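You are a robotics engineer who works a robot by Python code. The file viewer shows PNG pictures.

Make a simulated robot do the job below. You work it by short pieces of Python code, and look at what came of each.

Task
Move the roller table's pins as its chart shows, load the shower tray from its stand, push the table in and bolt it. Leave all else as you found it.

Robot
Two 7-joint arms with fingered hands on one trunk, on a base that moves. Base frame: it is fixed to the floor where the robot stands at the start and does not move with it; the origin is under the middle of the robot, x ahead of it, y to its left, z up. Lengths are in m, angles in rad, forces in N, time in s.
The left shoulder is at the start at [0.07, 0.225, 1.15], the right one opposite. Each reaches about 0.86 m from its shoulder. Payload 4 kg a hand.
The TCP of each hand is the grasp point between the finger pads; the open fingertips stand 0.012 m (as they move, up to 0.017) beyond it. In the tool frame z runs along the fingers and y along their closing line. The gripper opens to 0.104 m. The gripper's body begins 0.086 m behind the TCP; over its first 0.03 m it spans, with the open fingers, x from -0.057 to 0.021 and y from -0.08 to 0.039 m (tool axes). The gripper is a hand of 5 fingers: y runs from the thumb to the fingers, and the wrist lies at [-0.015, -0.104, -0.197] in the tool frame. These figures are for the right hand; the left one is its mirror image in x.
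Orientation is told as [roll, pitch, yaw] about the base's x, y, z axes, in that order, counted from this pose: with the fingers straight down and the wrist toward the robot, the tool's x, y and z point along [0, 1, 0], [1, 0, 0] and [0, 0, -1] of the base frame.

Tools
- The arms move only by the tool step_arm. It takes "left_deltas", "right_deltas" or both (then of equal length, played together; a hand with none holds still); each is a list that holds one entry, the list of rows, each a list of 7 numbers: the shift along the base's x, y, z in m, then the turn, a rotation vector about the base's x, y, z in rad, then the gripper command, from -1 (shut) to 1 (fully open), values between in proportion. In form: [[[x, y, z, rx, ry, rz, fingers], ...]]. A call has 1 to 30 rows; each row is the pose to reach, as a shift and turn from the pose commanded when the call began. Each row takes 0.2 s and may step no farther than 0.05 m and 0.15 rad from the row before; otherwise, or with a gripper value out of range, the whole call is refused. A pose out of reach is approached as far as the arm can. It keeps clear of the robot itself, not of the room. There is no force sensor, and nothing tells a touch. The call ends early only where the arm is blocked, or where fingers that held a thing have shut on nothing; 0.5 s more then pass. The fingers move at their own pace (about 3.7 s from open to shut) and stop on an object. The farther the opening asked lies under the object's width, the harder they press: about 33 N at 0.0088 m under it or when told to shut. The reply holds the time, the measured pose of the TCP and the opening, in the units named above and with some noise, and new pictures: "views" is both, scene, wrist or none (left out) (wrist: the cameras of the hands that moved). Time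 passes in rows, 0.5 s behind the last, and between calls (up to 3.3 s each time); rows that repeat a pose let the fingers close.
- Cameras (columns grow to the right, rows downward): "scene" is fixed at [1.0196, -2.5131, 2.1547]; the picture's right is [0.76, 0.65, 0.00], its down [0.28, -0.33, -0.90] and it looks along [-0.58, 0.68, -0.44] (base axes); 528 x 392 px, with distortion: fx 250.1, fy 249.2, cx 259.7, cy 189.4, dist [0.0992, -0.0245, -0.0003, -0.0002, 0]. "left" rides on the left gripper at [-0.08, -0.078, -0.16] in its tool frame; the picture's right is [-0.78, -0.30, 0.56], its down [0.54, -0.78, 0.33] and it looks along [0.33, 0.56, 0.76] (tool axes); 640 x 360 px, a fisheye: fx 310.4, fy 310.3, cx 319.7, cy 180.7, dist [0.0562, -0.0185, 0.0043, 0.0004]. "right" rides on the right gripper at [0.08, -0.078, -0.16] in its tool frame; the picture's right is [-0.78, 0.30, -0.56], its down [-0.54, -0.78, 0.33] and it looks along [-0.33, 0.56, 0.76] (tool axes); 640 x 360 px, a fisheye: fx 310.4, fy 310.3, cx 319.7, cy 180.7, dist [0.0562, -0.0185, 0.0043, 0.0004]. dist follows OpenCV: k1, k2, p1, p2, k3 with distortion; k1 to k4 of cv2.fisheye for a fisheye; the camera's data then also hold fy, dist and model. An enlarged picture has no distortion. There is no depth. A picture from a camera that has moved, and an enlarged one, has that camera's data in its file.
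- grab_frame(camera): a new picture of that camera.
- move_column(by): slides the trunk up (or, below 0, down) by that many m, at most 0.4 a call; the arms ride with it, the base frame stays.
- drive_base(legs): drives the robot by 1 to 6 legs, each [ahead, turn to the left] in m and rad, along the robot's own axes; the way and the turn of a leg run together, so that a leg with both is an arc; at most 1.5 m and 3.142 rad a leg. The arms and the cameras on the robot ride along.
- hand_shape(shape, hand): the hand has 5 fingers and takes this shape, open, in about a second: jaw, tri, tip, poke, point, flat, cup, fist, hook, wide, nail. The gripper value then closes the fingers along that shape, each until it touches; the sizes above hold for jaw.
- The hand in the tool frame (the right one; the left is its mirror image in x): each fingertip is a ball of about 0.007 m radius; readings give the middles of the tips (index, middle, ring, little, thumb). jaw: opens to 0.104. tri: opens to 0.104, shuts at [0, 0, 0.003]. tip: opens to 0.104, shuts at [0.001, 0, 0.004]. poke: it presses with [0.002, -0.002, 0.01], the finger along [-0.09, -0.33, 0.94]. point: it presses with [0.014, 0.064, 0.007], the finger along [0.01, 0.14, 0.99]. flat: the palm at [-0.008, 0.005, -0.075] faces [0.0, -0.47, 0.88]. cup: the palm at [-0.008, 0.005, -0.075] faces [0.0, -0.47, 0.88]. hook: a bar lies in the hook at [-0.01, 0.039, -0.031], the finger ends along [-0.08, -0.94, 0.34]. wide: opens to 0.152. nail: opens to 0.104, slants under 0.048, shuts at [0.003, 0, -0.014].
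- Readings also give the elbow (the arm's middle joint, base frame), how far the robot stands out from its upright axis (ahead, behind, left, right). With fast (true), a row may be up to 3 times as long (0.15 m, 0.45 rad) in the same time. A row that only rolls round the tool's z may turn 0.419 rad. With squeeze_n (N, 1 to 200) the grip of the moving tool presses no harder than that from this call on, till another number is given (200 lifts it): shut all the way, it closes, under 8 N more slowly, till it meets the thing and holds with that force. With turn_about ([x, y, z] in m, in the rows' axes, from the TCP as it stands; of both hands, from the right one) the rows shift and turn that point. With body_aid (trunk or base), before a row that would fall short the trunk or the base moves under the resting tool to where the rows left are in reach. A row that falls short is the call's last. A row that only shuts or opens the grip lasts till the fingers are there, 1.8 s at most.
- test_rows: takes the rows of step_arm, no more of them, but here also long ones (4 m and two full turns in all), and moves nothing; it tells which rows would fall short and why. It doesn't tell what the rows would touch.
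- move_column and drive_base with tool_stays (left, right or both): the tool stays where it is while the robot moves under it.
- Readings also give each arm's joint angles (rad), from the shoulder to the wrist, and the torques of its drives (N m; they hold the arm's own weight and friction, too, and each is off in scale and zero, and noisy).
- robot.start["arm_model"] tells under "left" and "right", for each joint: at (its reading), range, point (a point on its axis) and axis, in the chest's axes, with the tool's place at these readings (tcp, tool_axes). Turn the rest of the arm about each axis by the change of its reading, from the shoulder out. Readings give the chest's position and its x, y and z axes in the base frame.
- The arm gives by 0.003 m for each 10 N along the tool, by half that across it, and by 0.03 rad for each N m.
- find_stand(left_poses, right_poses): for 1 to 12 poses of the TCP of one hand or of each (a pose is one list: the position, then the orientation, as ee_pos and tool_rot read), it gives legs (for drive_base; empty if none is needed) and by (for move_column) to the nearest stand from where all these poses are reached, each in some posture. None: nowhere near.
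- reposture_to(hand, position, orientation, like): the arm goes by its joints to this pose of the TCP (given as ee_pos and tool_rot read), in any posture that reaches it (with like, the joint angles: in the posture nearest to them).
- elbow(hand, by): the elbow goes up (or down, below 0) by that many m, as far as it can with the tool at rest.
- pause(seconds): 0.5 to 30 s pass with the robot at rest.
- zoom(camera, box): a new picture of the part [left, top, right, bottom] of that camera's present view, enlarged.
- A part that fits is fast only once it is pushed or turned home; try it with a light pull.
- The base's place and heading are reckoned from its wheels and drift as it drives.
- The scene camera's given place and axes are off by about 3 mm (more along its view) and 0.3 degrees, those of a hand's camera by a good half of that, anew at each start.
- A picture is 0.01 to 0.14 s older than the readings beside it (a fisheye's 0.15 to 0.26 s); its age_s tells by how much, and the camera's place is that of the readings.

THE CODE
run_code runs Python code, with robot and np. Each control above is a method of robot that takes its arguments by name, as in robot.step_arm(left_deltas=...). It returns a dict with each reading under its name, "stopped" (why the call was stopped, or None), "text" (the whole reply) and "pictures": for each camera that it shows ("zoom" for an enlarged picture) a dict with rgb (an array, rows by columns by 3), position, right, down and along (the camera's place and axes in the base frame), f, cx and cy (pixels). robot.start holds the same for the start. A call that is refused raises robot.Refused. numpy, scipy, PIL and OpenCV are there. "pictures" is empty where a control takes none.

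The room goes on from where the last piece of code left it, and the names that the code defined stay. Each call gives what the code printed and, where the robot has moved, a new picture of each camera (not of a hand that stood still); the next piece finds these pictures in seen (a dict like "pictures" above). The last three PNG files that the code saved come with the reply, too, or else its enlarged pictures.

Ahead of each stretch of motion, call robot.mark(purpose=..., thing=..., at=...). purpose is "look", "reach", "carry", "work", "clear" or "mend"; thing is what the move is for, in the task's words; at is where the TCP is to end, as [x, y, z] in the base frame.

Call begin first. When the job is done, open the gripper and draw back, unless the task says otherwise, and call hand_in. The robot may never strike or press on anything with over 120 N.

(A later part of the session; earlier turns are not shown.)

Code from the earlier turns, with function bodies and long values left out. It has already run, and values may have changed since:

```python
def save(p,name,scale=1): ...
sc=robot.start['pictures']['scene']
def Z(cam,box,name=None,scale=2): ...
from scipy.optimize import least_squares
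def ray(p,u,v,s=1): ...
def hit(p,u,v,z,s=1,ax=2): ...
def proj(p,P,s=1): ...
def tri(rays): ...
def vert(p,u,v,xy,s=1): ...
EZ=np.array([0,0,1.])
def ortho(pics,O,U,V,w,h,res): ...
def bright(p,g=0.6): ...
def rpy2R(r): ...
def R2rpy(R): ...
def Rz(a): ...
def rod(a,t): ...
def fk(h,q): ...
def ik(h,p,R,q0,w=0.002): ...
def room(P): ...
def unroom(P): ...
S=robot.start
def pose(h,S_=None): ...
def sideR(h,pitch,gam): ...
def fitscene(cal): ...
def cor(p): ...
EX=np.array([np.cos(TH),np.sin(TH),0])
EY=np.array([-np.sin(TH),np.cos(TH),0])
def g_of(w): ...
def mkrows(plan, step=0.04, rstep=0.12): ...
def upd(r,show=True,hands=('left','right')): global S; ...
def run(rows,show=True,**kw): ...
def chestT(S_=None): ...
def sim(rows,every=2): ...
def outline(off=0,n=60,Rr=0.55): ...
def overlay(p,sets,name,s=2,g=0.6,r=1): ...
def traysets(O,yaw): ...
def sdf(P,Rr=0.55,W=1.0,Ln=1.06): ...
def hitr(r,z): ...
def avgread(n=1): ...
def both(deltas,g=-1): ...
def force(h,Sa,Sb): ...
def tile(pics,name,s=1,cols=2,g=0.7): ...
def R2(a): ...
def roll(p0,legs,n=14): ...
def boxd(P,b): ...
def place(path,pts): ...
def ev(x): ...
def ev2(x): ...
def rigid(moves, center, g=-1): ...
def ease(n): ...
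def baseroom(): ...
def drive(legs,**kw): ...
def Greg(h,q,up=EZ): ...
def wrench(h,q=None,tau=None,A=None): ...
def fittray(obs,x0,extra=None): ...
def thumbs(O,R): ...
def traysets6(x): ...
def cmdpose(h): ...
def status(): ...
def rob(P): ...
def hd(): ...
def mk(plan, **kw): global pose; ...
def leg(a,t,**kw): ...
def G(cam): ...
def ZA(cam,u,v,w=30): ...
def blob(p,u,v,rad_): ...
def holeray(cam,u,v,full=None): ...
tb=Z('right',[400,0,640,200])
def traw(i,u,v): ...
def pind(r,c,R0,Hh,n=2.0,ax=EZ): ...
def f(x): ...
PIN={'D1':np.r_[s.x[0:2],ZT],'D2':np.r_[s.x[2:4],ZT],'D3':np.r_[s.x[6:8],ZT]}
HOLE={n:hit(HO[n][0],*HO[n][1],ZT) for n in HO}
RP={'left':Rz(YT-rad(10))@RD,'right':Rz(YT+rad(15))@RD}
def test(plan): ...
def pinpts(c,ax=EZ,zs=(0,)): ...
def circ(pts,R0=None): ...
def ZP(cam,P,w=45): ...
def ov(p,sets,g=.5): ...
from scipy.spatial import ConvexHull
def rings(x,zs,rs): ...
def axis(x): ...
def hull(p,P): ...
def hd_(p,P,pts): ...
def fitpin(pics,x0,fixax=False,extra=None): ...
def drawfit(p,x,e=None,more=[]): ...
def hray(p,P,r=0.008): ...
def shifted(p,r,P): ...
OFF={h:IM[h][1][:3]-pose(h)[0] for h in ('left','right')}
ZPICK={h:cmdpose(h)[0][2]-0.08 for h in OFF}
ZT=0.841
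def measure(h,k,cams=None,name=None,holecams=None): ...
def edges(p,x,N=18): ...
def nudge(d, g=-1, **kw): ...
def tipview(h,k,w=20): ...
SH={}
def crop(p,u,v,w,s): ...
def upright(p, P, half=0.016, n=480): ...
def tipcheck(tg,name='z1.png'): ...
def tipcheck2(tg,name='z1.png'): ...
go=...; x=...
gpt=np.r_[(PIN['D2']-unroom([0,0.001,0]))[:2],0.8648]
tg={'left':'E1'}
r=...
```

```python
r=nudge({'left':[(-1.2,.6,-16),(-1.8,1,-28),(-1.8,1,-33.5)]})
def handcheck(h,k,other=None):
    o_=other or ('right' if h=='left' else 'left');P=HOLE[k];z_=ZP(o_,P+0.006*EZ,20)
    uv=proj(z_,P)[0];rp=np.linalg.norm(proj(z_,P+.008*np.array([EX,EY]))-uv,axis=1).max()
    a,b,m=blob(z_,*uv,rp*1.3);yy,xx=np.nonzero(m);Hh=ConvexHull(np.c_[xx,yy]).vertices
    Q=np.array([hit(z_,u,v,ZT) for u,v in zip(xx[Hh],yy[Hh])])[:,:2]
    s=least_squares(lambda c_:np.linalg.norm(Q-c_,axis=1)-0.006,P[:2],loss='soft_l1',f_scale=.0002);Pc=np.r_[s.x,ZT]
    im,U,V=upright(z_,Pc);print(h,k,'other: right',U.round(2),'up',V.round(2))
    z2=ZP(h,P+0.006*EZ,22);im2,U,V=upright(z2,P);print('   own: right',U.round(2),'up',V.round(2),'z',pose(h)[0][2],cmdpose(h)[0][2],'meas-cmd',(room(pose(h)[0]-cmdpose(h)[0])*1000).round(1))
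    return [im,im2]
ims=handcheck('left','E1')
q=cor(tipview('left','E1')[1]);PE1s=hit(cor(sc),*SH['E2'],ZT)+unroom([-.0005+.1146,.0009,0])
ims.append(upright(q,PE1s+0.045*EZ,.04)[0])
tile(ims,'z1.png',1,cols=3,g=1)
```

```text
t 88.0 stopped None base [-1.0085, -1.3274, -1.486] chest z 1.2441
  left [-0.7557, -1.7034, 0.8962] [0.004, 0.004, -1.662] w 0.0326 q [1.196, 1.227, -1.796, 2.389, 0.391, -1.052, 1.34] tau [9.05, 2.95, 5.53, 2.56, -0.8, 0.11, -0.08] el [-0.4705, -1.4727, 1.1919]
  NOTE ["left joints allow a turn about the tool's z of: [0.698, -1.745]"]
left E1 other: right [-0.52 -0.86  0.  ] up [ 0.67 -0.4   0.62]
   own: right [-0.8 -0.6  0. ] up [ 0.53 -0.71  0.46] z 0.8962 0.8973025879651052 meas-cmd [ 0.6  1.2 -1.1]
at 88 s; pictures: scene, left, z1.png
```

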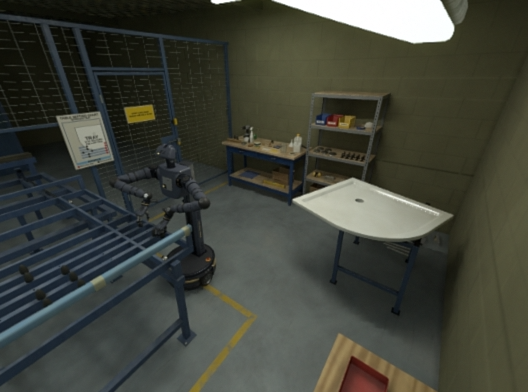

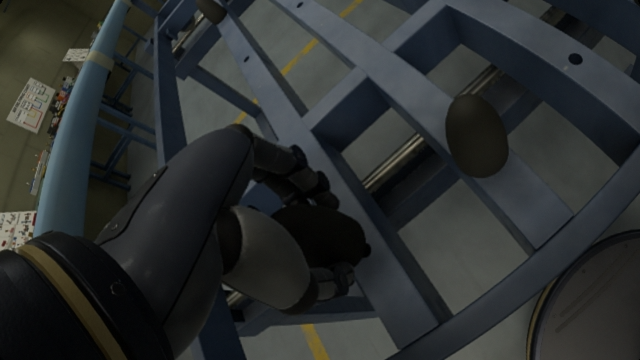

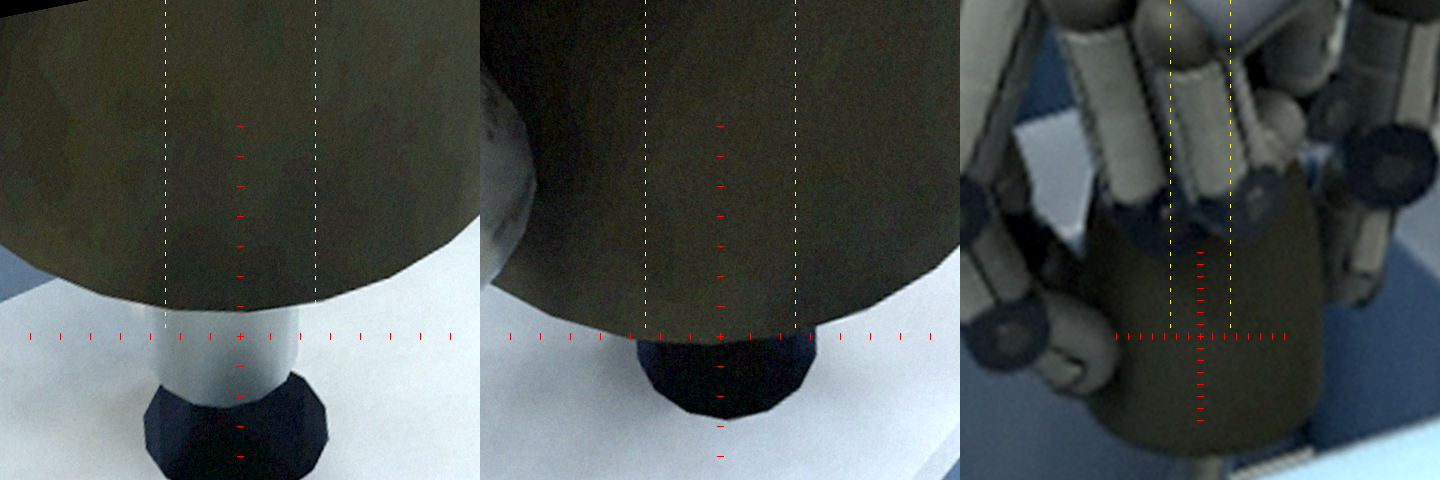

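```python
r=nudge({'left':[(-1.3,.5,-2.2)]})
def look2(h,k,PS=None,dz=0):
    o_='right' if h=='left' else 'left';P=HOLE[k]
    im,U,V=upright(ZP(o_,P+0.006*EZ,20),P);print(h,k,'other: right',U.round(2),'up',V.round(2))
    q=cor(tipview(h,k)[1]);PS=hit(cor(sc),*SH[k],ZT)+unroom([-.001,.0008,0]) if PS is None else PS
    im2,U,V=upright(q,PS+dz*EZ);print('   scene: right',U.round(2),'up',V.round(2),'z',pose(h)[0][2],'meas-cmd',(room(pose(h)[0]-cmdpose(h)[0])*1000).round(1))
    return [im,im2]
tile(look2('left','E1',PE1s,0.01),'z1.png',1,g=1)
```

```text
t 88.6 stopped None base [-1.0085, -1.3274, -1.486] chest z 1.2441
  left [-0.7573, -1.7041, 0.8951] [0.004, 0.006, -1.665] w 0.0326 q [1.189, 1.218, -1.796, 2.388, 0.384, -1.059, 1.346] tau [8.29, 4.13, 5.22, 3.17, -0.98, 0.13, 0.0] el [-0.4703, -1.4749, 1.1895]
  NOTE ["left joints allow a turn about the tool's z of: [0.698, -1.745]"]
left E1 other: right [-0.52 -0.86  0.  ] up [ 0.68 -0.41  0.61]
   scene: right [ 0.49  0.87 -0.  ] up [-0.5   0.28  0.82] z 0.8951 meas-cmd [ 0.2  0.2 -0.3]
at 89 s; pictures: scene, z1.png
```

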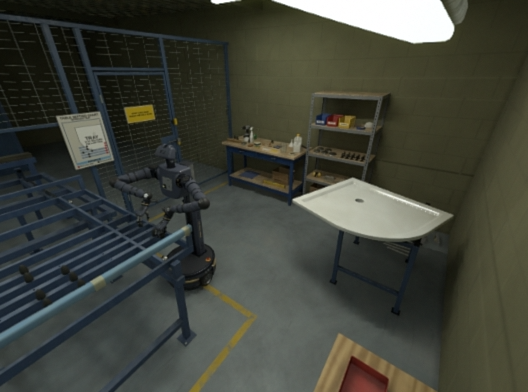

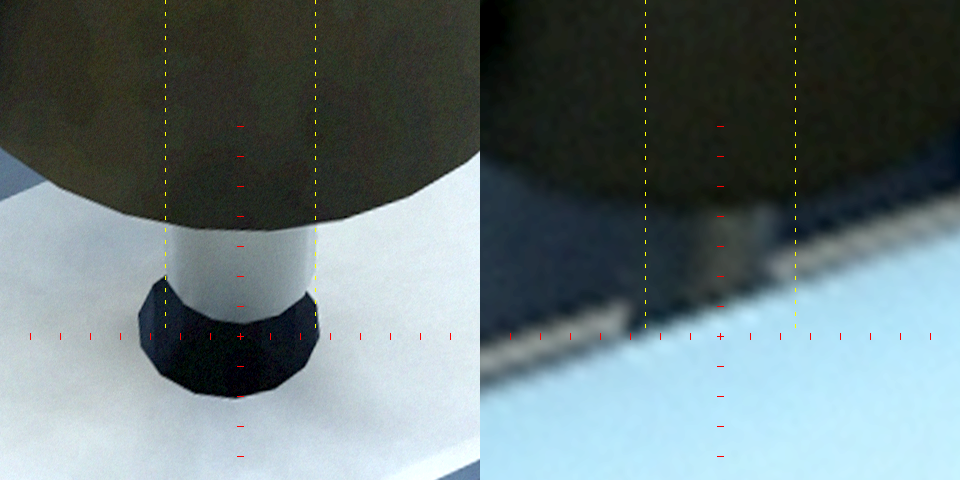

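```python
def insert(d,dz=9):
    nudge({h:[(*v,-1),(*v,-dz/2),(*v,-dz)] for h,v in d.items()},show=False)
    ok={}
    for h in d:
        e=(room(pose(h)[0]-cmdpose(h)[0])*1000).round(1);print(h,pose(h)[0],e,S[h+'_joint torques']);ok[h]=e[2]<3
    return ok
ok=insert({'left':(-.4,1.2)},10)
if ok['left']:
    dz=(ZPICK['left']-0.003-cmdpose('left')[0][2])*1000
    r=nudge({'left':[(0,0,dz*.35),(0,0,dz*.72),(0,0,dz)]})
tile(look2('left','E1',PE1s,0.01),'z1.png',1,g=1)
```

```text
NOTE ["left joints allow a turn about the tool's z of: [0.698, -1.745]"]
left [-0.756  -1.7034  0.8843] [ 2.1 -0.8 -1. ] [8.39, 3.35, 5.07, 3.21, -0.98, 0.07, 0.0]
t 90.4 stopped None base [-1.0085, -1.3274, -1.486] chest z 1.243
  left [-0.7599, -1.7031, 0.863] [0.006, 0.003, -1.664] w 0.0327 q [1.101, 1.178, -1.813, 2.32, 0.272, -1.019, 1.398] tau [6.91, 3.46, 3.95, 2.45, -0.51, 0.32, -0.02] el [-0.4743, -1.4777, 1.1705]
  NOTE ["left joints allow a turn about the tool's z of: [0.698, -1.745]"]
left E1 other: right [-0.52 -0.85  0.  ] up [ 0.68 -0.41  0.61]
   scene: right [ 0.49  0.87 -0.  ] up [-0.5   0.28  0.82] z 0.863 meas-cmd [-1.7  0.1  2.9]
at 90 s; pictures: scene, left, z1.png
```

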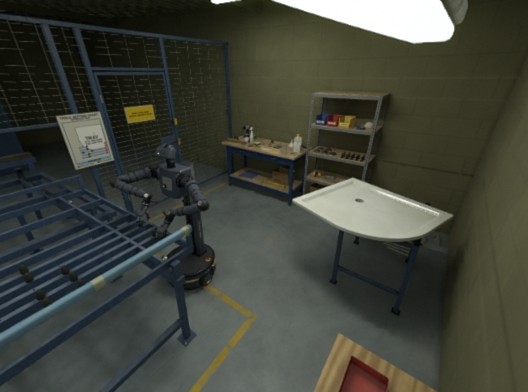

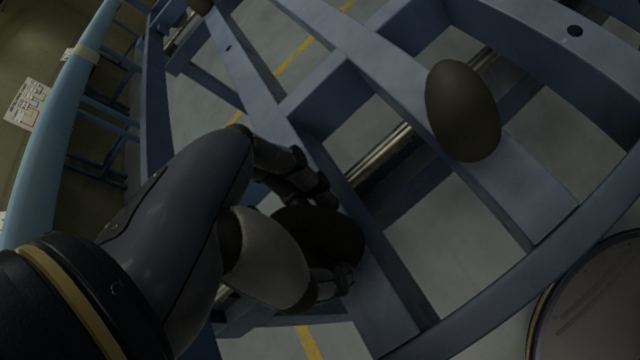

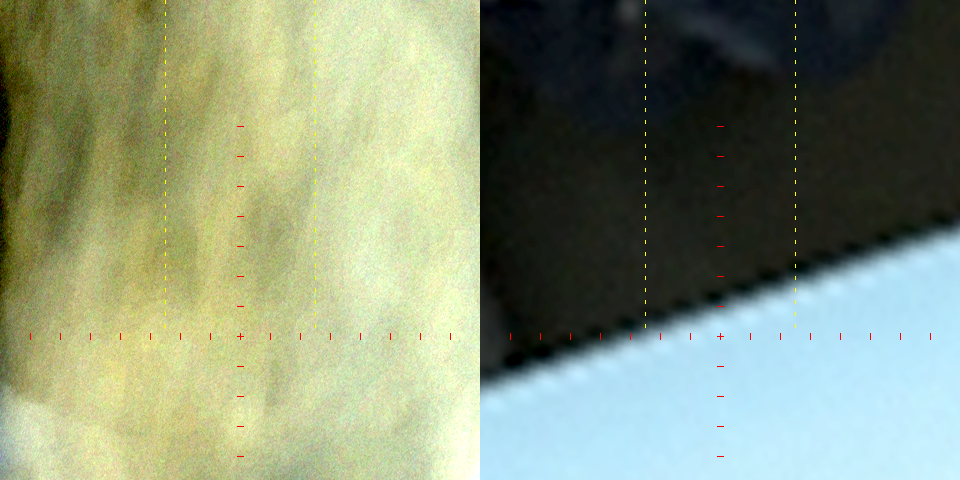

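```python
robot.mark(purpose='clear',thing='pins',at=(HOLE['E1']+0.1*EZ).tolist())
r=nudge({'left':[(0,0,0,go),(0,0,20,go),(0,0,55,go),(0,-15,85,go)]},show=False)
PIN['C1']=PIN['D1']+unroom([-0.004,-0.233,0]);PIN['C2']=PIN['D2']+unroom([-0.004,-0.234,0])
robot.mark(purpose='reach',thing='pins',at=(PIN['C1']+0.024*EZ).tolist())
r=leg(0.30,0)
plan={'left':[(np.r_[PIN['C1'][:2],0.94],RP['left'],go)],'right':[(np.r_[(PIN['C2']+unroom([-0.115,0.09,0]))[:2],0.945],RP['right'],go)]}
if r['stopped'] is None and test(plan):
    r=run(mk(plan))
    def locate(k,cam):
        p=ZP(cam,PIN[k]+.02*EZ,60);x0=np.r_[PIN[k][:2],ZT,0,0]
        for _ in range(2): x0,E,m=fitpin([p],x0,True,lambda x:np.full(50,(x[2]-ZT-.001)/.0005))
        print(k,cam,x0[:3],round(m,2),len(E[0]),(room(x0[:3]-PIN[k])*1000).round(1));return x0,drawfit(p,x0,E[0])
    xa,ia=locate('C1','left');xb,ib=locate('C2','left');xc,ic=locate('C2','right');tile([ia,ib,ic],'z1.png',.7,3,1)
```

```text
NOTE ["left joints allow a turn about the tool's z of: [4.189, -1.745]"]
t 95.1 stopped None base [-0.9886, -1.6268, -1.489] chest z 1.2429
  left [-0.7355, -2.0187, 0.9454] [0.006, 0.008, -1.668] w 0.0646 q [1.319, 1.239, -1.728, 2.429, 0.595, -1.115, 1.253] tau [8.57, 2.63, 5.42, 1.87, -0.71, 0.25, -0.1] el [-0.4421, -1.7755, 1.2086]
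  right [-0.9579, -2.0184, 0.9368] [-0.013, -0.007, -1.23] w 0.0651 q [1.527, 0.363, -1.946, 2.26, -2.512, 1.435, -1.323] tau [9.12, 0.01, 3.56, 0.4, -0.86, 0.07, -0.3] el [-1.2804, -2.0342, 1.2221]
 room pose [-1.1199 -1.5393 -1.5719]
  took (0.3, 0, 2.4) expected pose [-1.1144 -1.5393 -1.5689]
['every row is in reach']
t 97.7 stopped None base [-0.9887, -1.6267, -1.489] chest z 1.2424
  left [-0.7146, -2.2892, 0.9403] [-0.005, -0.002, -1.67] w 0.0646 q [1.422, 0.703, -1.662, 1.353, 1.108, -0.815, 0.674] tau [16.73, 1.53, 6.98, 0.58, -0.53, 0.64, -0.02] el [-0.5403, -1.9242, 1.2028]
  right [-0.9554, -2.2148, 0.9432] [0.01, 0.0, -1.229] w 0.0651 q [1.581, 0.391, -1.899, 1.646, -2.241, 0.96, -1.838] tau [11.98, -0.21, 4.5, -1.07, -0.83, -0.44, -0.23] el [-1.2897, -2.032, 1.2397]
  NOTE ["left joints allow a turn about the tool's z of: [1.222, -1.92]", "right joints allow a turn about the tool's z of: [2.269, -0.698]"]
C1 left [-0.7165 -2.2847  0.8422] 0.51 125 [-0.7  2.3  0.2]
C2 left [-0.8302 -2.2924  0.8421] 0.49 111 [2.3 0.9 1.1]
C2 right [-0.832  -2.2914  0.8421] 0.5 124 [0.6 2.1 1.1]
at 98 s; pictures: scene, right, left, z1.png
```

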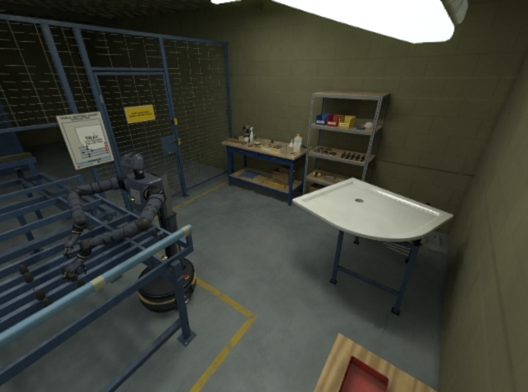

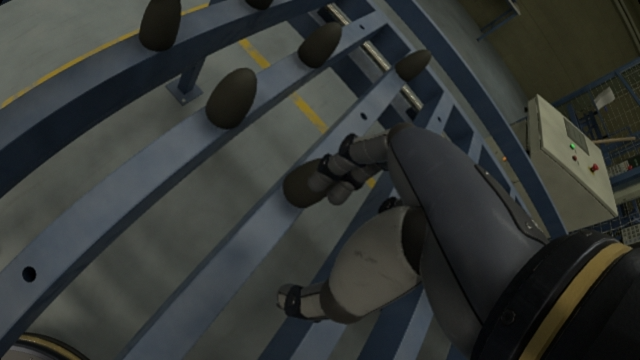

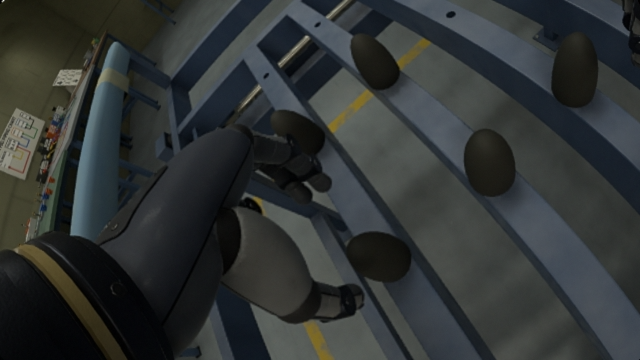

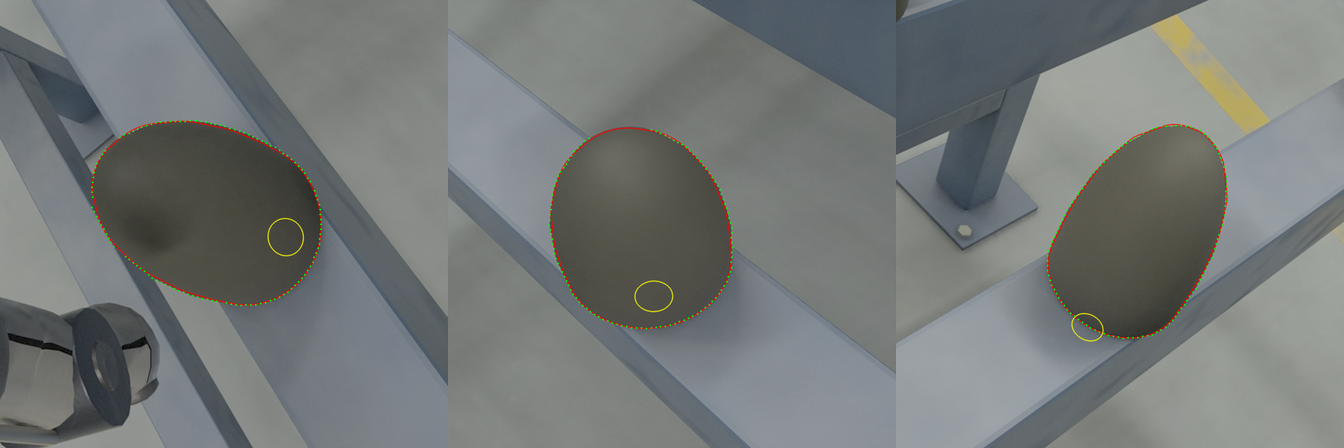

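```python
PIN['C1']=np.r_[xa[:2],ZT];PIN['C2']=np.r_[(xb[:2]+xc[:2])/2,ZT]
def level(p,P,fov,n=900):
    d=np.array(P)-p['position'];L=np.linalg.norm(d);d/=L;U=np.cross(d,EZ);U/=np.linalg.norm(U);V=np.cross(d,U);half=np.tan(fov/2)
    im=ortho([p],p['position']+d-half*U-half*V,U,V,n,n,2*half/n)
    return dict(rgb=im,position=p['position'],right=U,down=V,along=d,f=n/2/half,cx=n/2,cy=n/2)
def LV(cam,u,v,w):
    z_=ZA(cam,u,v,w);o,d=ray(G(cam),u,v);return level(z_,o+d,2.0*w/310)
b2=LV('right',505,158,22);save(bright(b2,.5),'z1.png')
b3=LV('right',500,140,110);save(bright(b3,.5),'z2.png')
b4=LV('left',190,70,110);save(bright(b4,.5),'z3.png')
print(tri([ray(tb,137,570,1.5),ray(G('right'),505,158)]),room(tri([ray(tb,137,570,1.5),ray(G('right'),505,158)])[0]))
```

```text
(array([-1.5671, -3.5197,  0.6081]), [0.0097, 0.0097]) [-1.8532 -3.3778  0.6081]
at 98 s; pictures: z1.png, z2.png, z3.png
```

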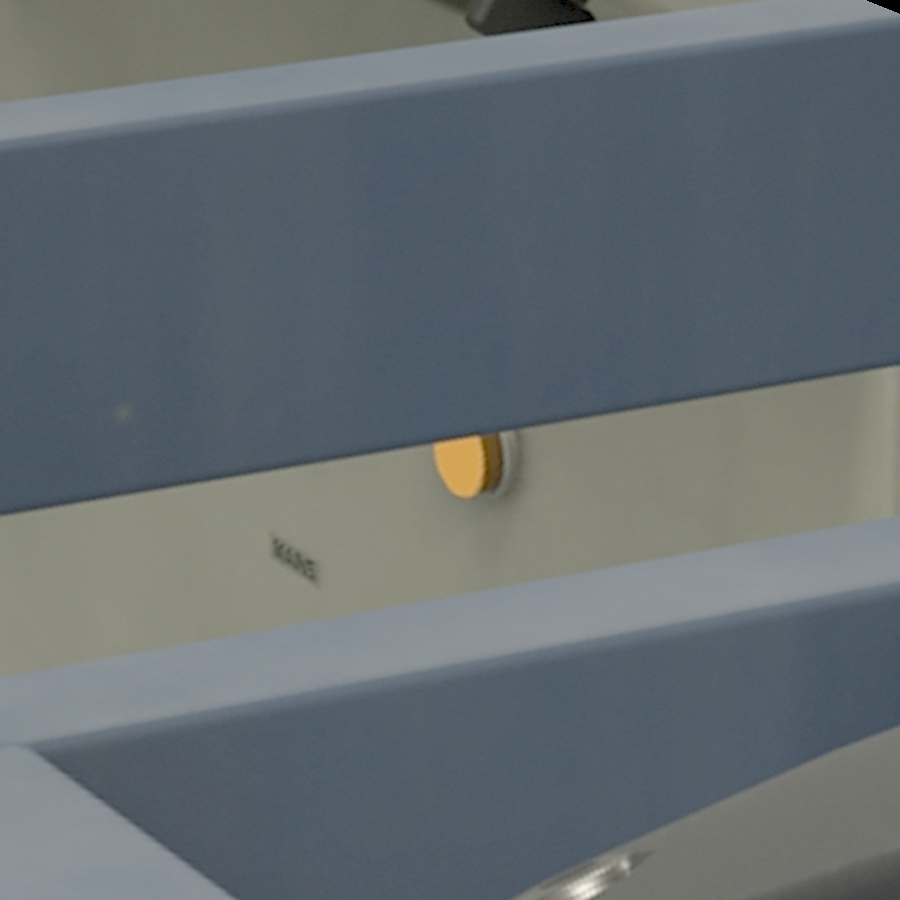

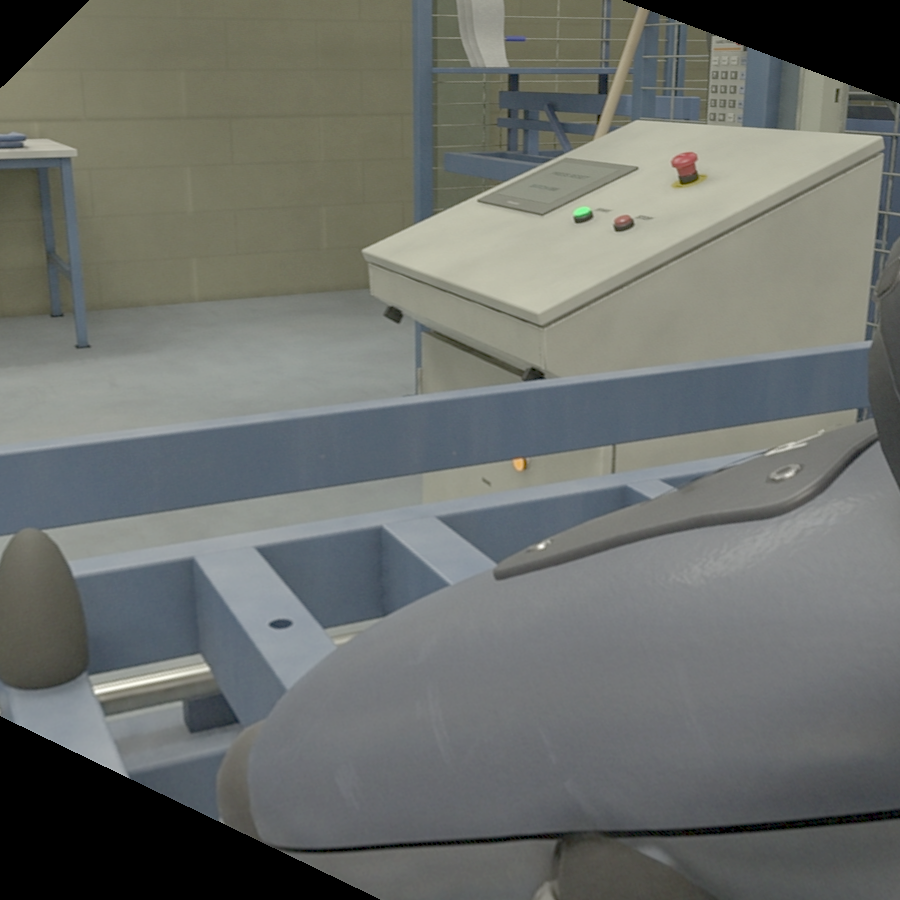

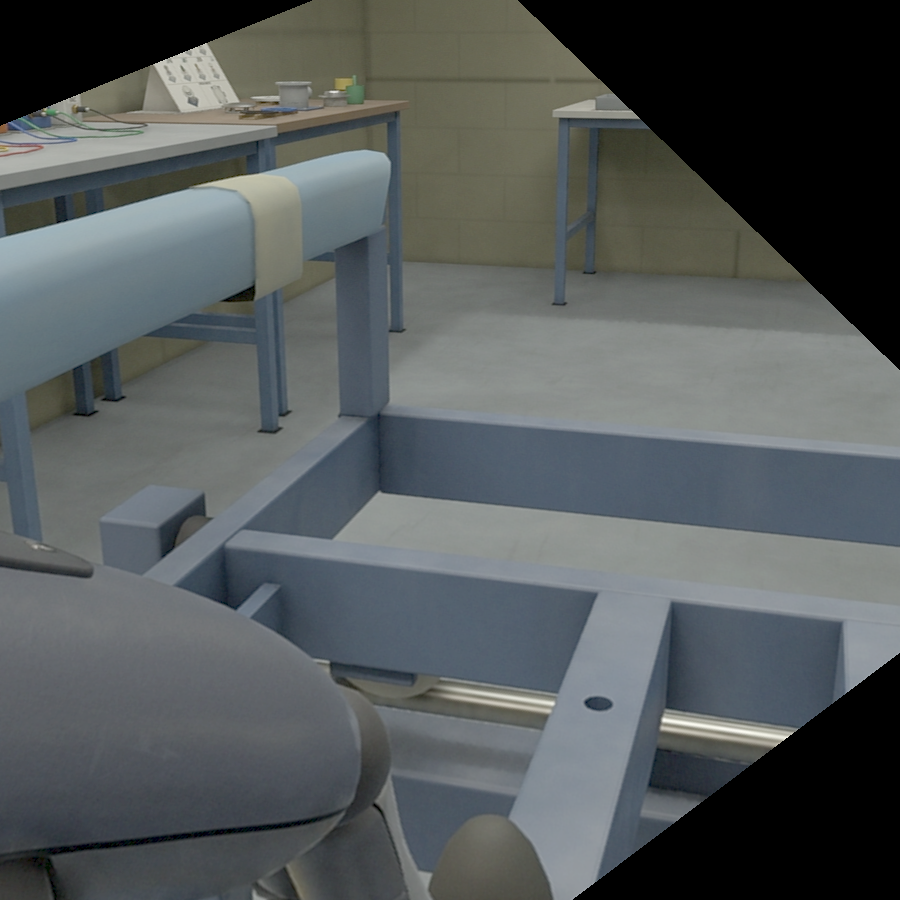

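```python
def pick(h,k):
    gpt=np.r_[PIN[k][:2],0.8648]
    r=run(mk({h:[(gpt,RP[h],g_of(0.054),4),(gpt,RP[h],-1,1)]}),squeeze_n=15)
    ZPICK[h]=(0.8648+2*pose(h)[0][2])/3;OFF[h]=PIN[k]-gpt
    assert r['stopped'] is None and S[h+'_gripper_width']>0.028
    return gpt
g1=pick('left','C1')
robot.mark(purpose='reach',thing='pins',at=(PIN['C2']+0.024*EZ).tolist())
cr=cmdpose('right')[0]
BACK=0.365
fwd=Rz(hd())@[1,0,0]
lp=np.r_[(HOLE['E3']+BACK*fwd+unroom([0.2,0,0]))[:2],0.94]
plan={'left':[(g1+0.05*EZ,RP['left'],-1,3),(g1*.5+lp*.5+0.04*EZ+unroom([0.03,0,0]),RP['left'],-1),(lp+unroom([0.04,0,0]),RP['left'],-1)],
      'right':[(cr,RP['right'],go,3),(cr+unroom([0.015,-0.05,0]),RP['right'],go),(np.r_[PIN['C2'][:2],0.94],RP['right'],go)]}
if test(plan):
    r=run(mk(plan));xc,ic=locate('C2','right');PIN['C2']=np.r_[xc[:2],ZT];tile([ic],'z1.png',.7,1,1)
    test({'right':[(np.r_[PIN['C2'][:2],0.864],RP['right'],go)]})
```

```text
t 100.3 stopped None base [-0.9887, -1.6267, -1.489] chest z 1.2427
  left [-0.7166, -2.2839, 0.8644] [-0.003, 0.002, -1.659] w 0.0332 q [1.302, 0.656, -1.696, 1.269, 1.007, -0.691, 0.74] tau [16.8, 2.25, 6.58, 0.7, -0.46, 0.6, -0.05] el [-0.5515, -1.926, 1.1689]
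  NOTE ["left joints allow a turn about the tool's z of: [0.175, -1.745]"]
['every row is in reach']
t 103.3 stopped None base [-0.9887, -1.6267, -1.489] chest z 1.2423
  left [-0.7096, -2.0644, 0.939] [0.002, 0.006, -1.677] w 0.0325 q [1.368, 1.227, -1.733, 2.257, 0.702, -0.988, 1.119] tau [9.55, 2.11, 6.41, 1.38, -0.82, 0.35, -0.05] el [-0.4437, -1.7765, 1.2136]
  right [-0.8306, -2.2897, 0.9379] [0.012, 0.01, -1.236] w 0.0651 q [1.468, -0.077, -1.778, 0.904, -2.044, 0.911, -2.178] tau [13.87, -1.47, 3.32, -1.44, -0.52, -0.63, -0.27] el [-1.1337, -2.0359, 1.2052]
  NOTE ["left joints allow a turn about the tool's z of: [3.84, -1.92]", "right joints allow a turn about the tool's z of: [0.698, -0.349]"]
C2 right [-0.8288 -2.2923  0.8423] 1.0 132 [ 2.2 -0.6  1.3]
['every row is in reach']
at 103 s; pictures: scene, right, left, z1.png
```

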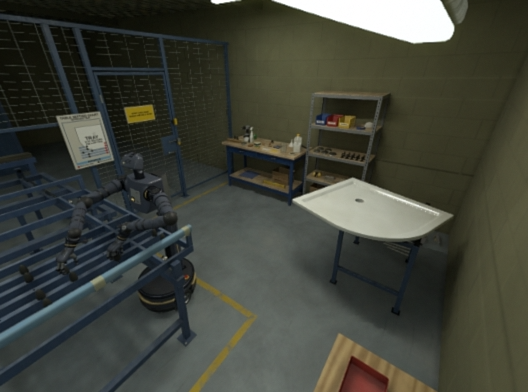

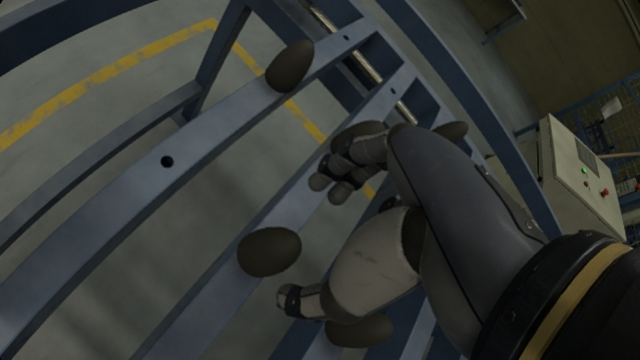

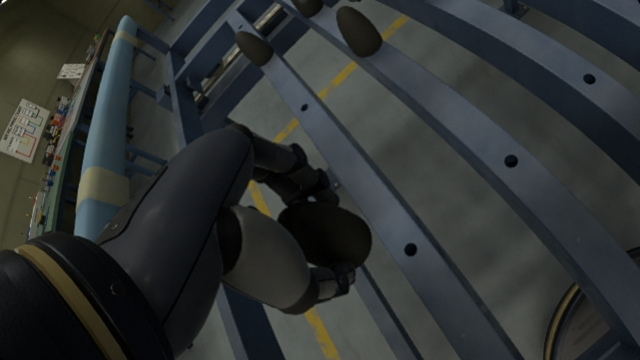

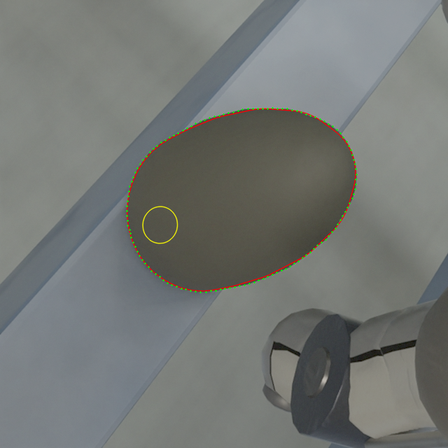

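```python
g2=pick('right','C2')
robot.mark(purpose='carry',thing='pins',at=(HOLE['E5']+0.024*EZ).tolist())
tg={'left':'E3','right':'E5'}
cl=cmdpose('left')[0]
en={h:np.r_[(HOLE[k]+BACK*fwd)[:2],0.935] for h,k in tg.items()}
plan={'left':[(cl,RP['left'],-1,3),(cl,RP['left'],-1),(en['left'],RP['left'],-1)],
      'right':[(g2+0.05*EZ,RP['right'],-1,3),(g2+unroom([-0.06,0.08,0.075]),RP['right'],-1),(en['right'],RP['right'],-1)]}
if test(plan):
    r=run(mk(plan))
    uv=proj(G('right'),unroom([-1.99,-2.64,0.72]))[0];print(uv)
    b5=LV('right',*uv,30);save(bright(b5,.5),'z1.png')
    b6=LV('right',*uv,100);save(bright(b6,.5),'z2.png')
    uv=proj(G('left'),unroom([-1.99,-2.64,0.72]))[0];print(uv)
```

```text
t 107.0 stopped None base [-0.9887, -1.6267, -1.489] chest z 1.2429
  right [-0.828, -2.2913, 0.8654] [0.007, 0.006, -1.23] w 0.031 q [1.267, -0.134, -1.66, 0.737, -2.238, 0.841, -2.251] tau [13.44, -1.78, 2.29, -0.61, -0.47, -0.47, -0.26] el [-1.1185, -2.0166, 1.1459]
  NOTE ["right joints allow a turn about the tool's z of: [0.524, -0.349]"]
['every row is in reach']
t 111.3 stopped None base [-0.9887, -1.6267, -1.489] chest z 1.2433
  left [-0.9497, -2.0805, 0.9393] [0.014, 0.005, -1.676] w 0.0325 q [1.304, 0.422, -1.658, 2.072, 0.62, -1.487, 1.522] tau [14.33, 0.27, 6.81, 1.82, -1.05, 0.08, -0.05] el [-0.6157, -1.9642, 1.16]
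  right [-1.179, -2.0805, 0.9374] [-0.01, 0.001, -1.221] w 0.0322 q [1.379, 1.236, -1.782, 2.32, -2.485, 0.97, -2.033] tau [5.89, 2.16, 3.56, 1.0, -0.79, -0.51, -0.24] el [-1.5023, -1.8624, 1.2143]
  NOTE ["left joints allow a turn about the tool's z of: [4.189, -1.571]", "right joints allow a turn about the tool's z of: [5.585, -0.524]"]
[511.7689 232.3718]
[ 475.9093 -132.1916]
at 111 s; pictures: scene, right, left, z1.png, z2.png
```

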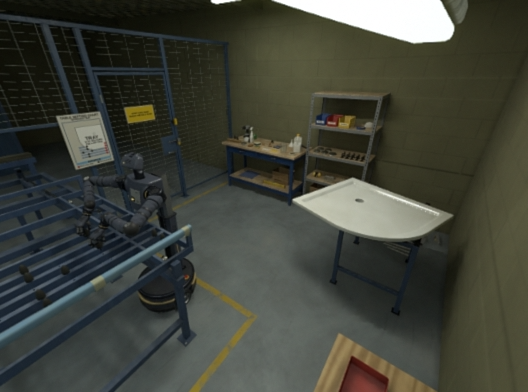

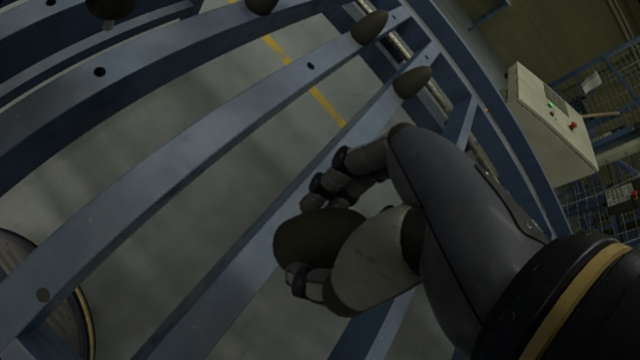

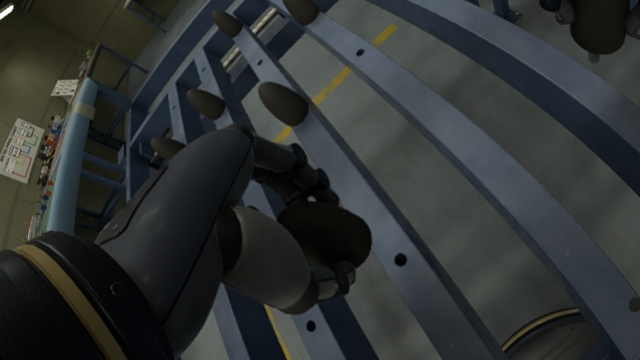

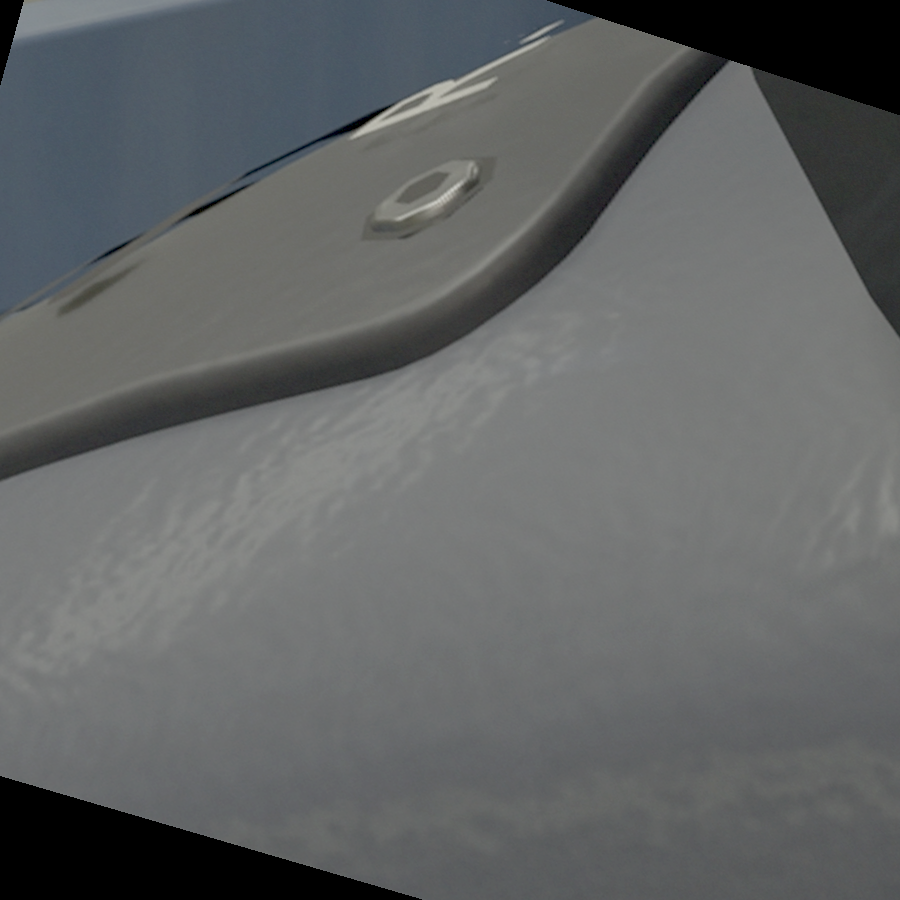

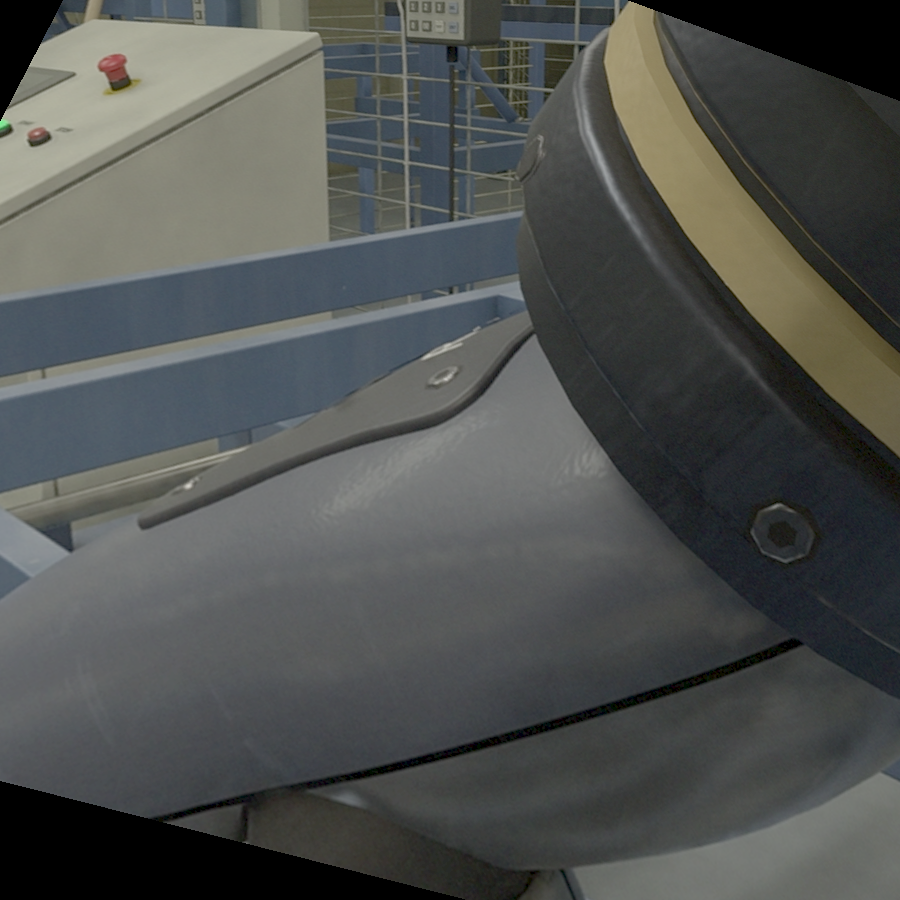

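```python
r=leg(-BACK,0)
Lf,Rf=G('left'),G('right')
for h,k in tg.items(): print(h,room(pose(h)[0]-HOLE[k]),proj(G(h),HOLE[k]))
```

```text
t 114.0 stopped None base [-1.02, -1.2648, -1.487] chest z 1.2423
  left [-0.9807, -1.7158, 0.9383] [0.015, 0.004, -1.674] w 0.0324 q [1.302, 0.421, -1.658, 2.072, 0.62, -1.487, 1.522] tau [14.22, 0.07, 6.56, 1.77, -1.08, 0.0, -0.03] el [-0.649, -1.6027, 1.1584]
  right [-1.2084, -1.7163, 0.9369] [-0.01, -0.001, -1.218] w 0.0315 q [1.377, 1.236, -1.784, 2.318, -2.487, 0.969, -2.033] tau [6.82, 2.7, 3.84, 1.51, -0.85, -0.57, -0.18] el [-1.5323, -1.5009, 1.2172]
 room pose [-1.1212 -1.176  -1.5699]
  took (-0.365, 0, 2.7) expected pose [-1.1196 -1.1742 -1.5719]
left [-0.0017  0.0027  0.0973] [[385.1207 255.7253]]
right [-0.0026  0.0012  0.0959] [[252.2591 252.6259]]
at 114 s; pictures: scene, right, left
```

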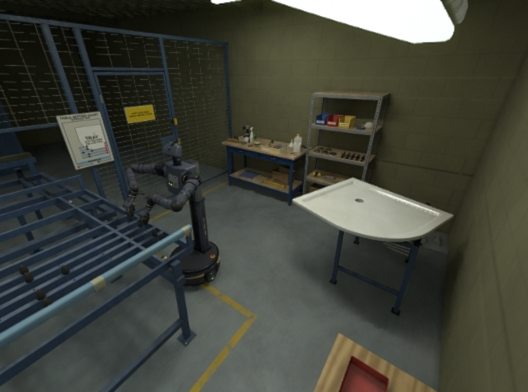

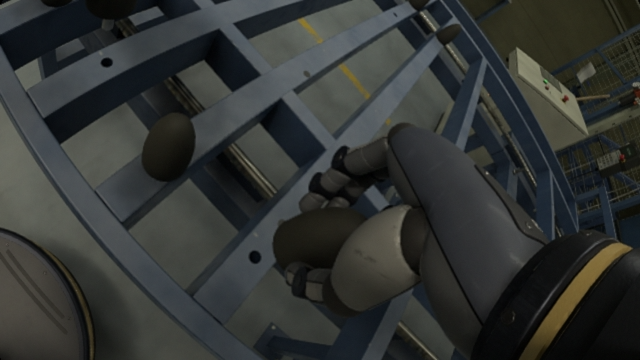

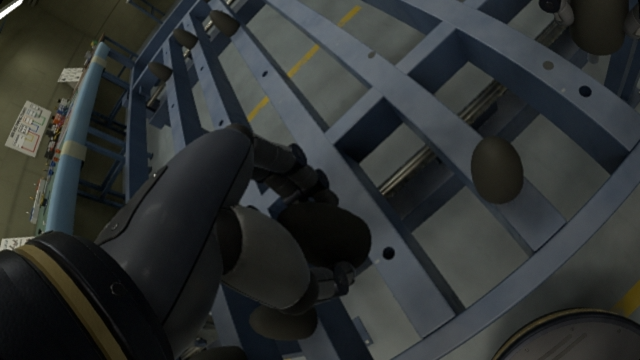

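```python
for k,(uvl,uvr) in {'E3':((388,253),(106,62)),'E5':((585,91),(255,257))}.items():
    Ps=[]
    for c,f_,uv in (('left',Lf,uvl),('right',Rf,uvr)):
        P=hit(f_,*uv,ZT);rr,_=hray(ZP(c,P,22),P);Ps.append(hitr(rr,ZT))
    print(k,room(np.array(Ps)-HOLE[k]));HOLE[k]=np.mean(Ps,0)
print(S['right_fingertips'])
OFF['right']=OFF['right']+unroom([-0.003,-0.001,0])
tile(measure('left','E3')+measure('right','E5'),'z1.png',0.9,g=1)
uv=proj(Rf,unroom([-1.99,-2.64,0.72]))[0];b6=LV('right',*uv,60);save(bright(b6,.5),'z2.png')
```

```text
E3 [[-0.0039  0.0006  0.    ]
 [-0.0028  0.0013  0.    ]]
E5 [[-0.0061 -0.0012  0.    ]
 [-0.0047  0.0013  0.    ]]
[[0.009, 0.0197, 0.0039], [-0.0091, 0.023, 0.0038], [-0.0251, -0.0045, -0.0649], [-0.037, -0.0057, -0.0708], [-0.0003, -0.0251, 0.003]]
left E3 base-hole [ 2.   0.7 73.7] tip-hole [ 2.3  0.6 43.7] tilt [-0.01   0.004] res 1.24 zprior 74.0 meas-cmd [-1.7  1.3 -0.4]
right E5 base-hole [-2.2  0.6 72.2] tip-hole [-3.   0.2 42.3] tilt [0.028 0.011] res 0.94 zprior 71.8 meas-cmd [-0.7  0.9 -0.2]
at 114 s; pictures: scene, z1.png, z2.png
```

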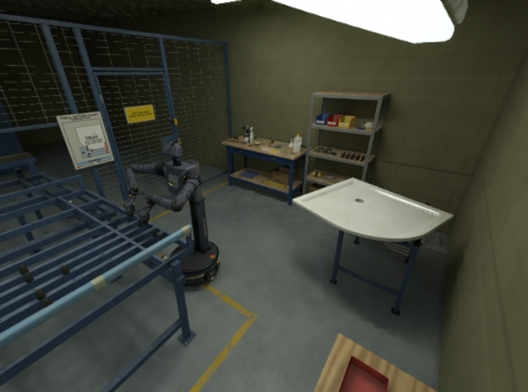

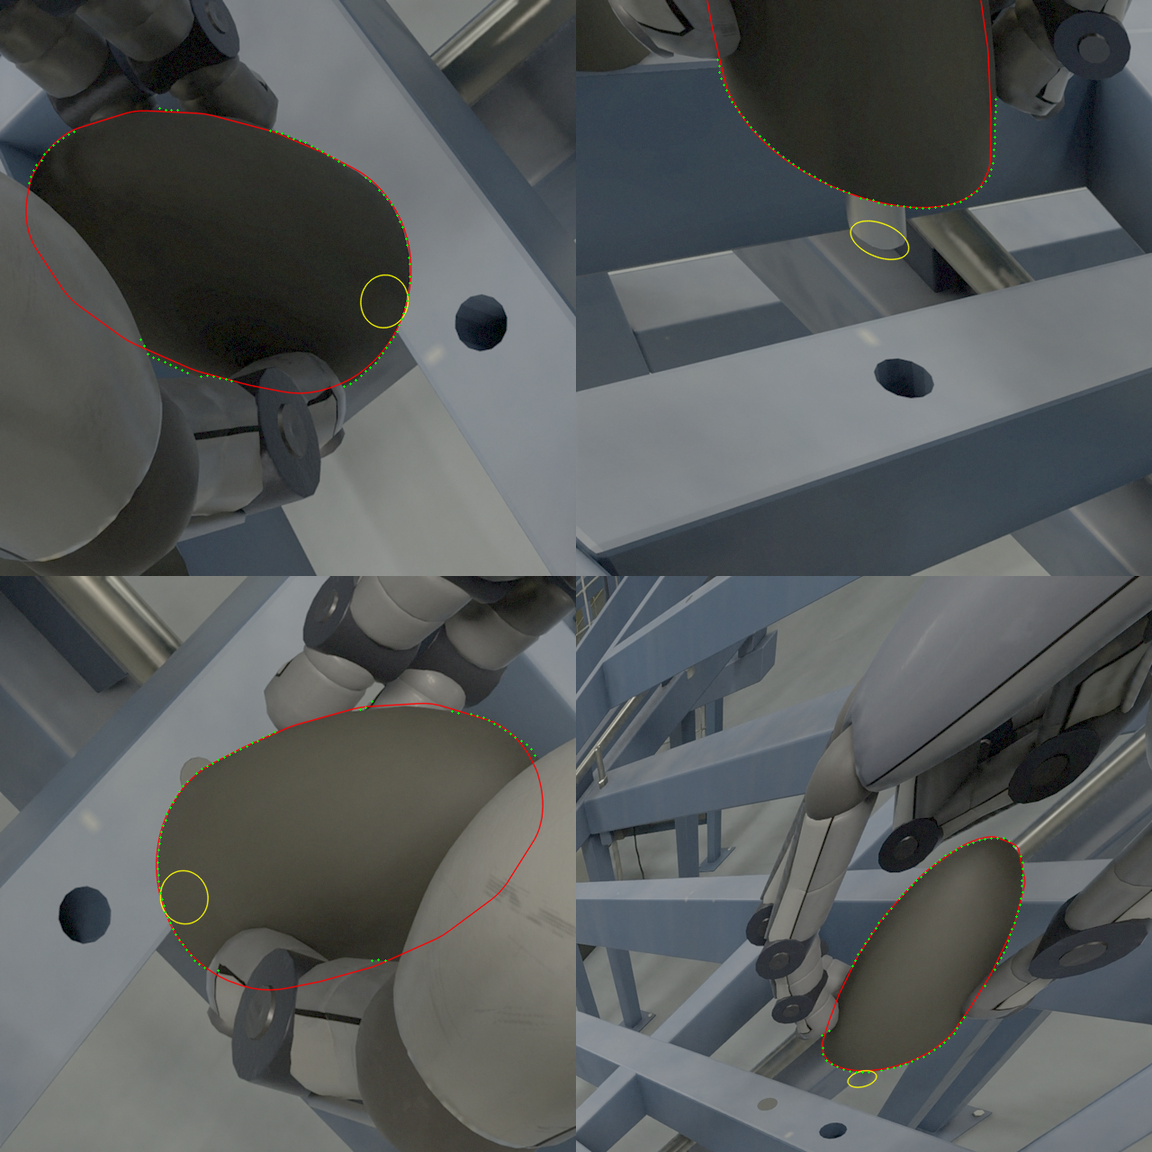

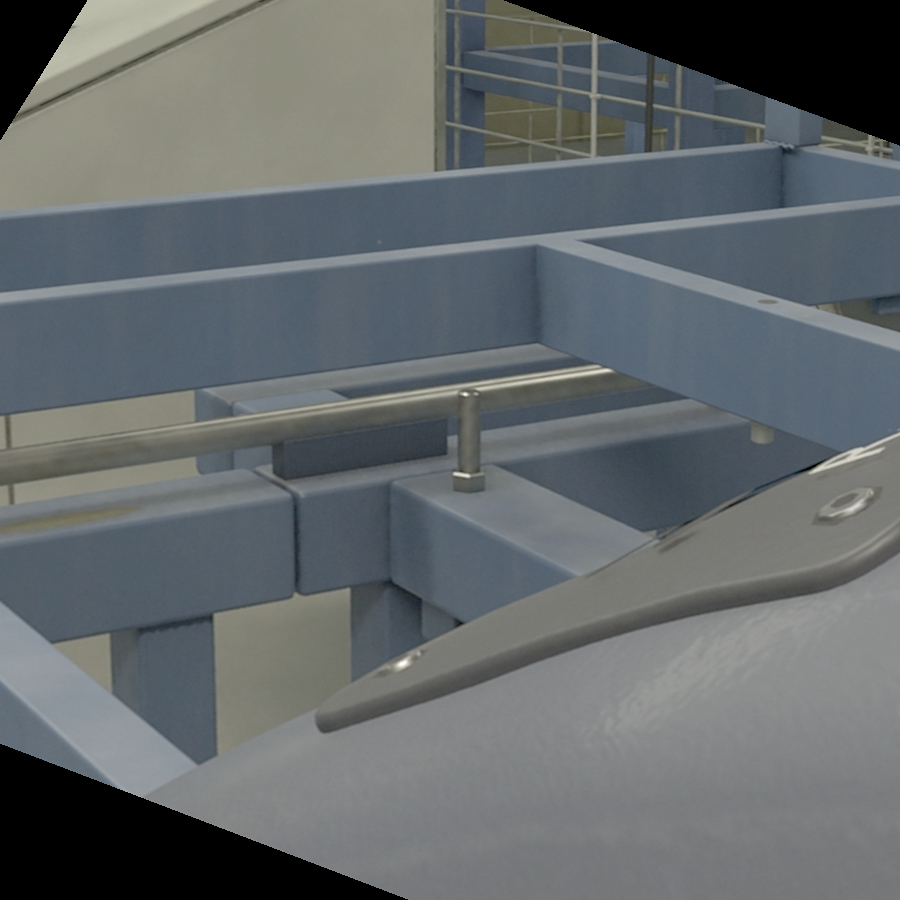

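```python
d1=LV('right',553,92,16);save(bright(d1,.6),'z1.png')
d2=LV('right',470,160,45);save(bright(d2,.5),'z2.png')
d3=LV('right',610,150,45);save(bright(d3,.5),'z3.png')
```

```text
at 114 s; pictures: z1.png, z2.png, z3.png
```

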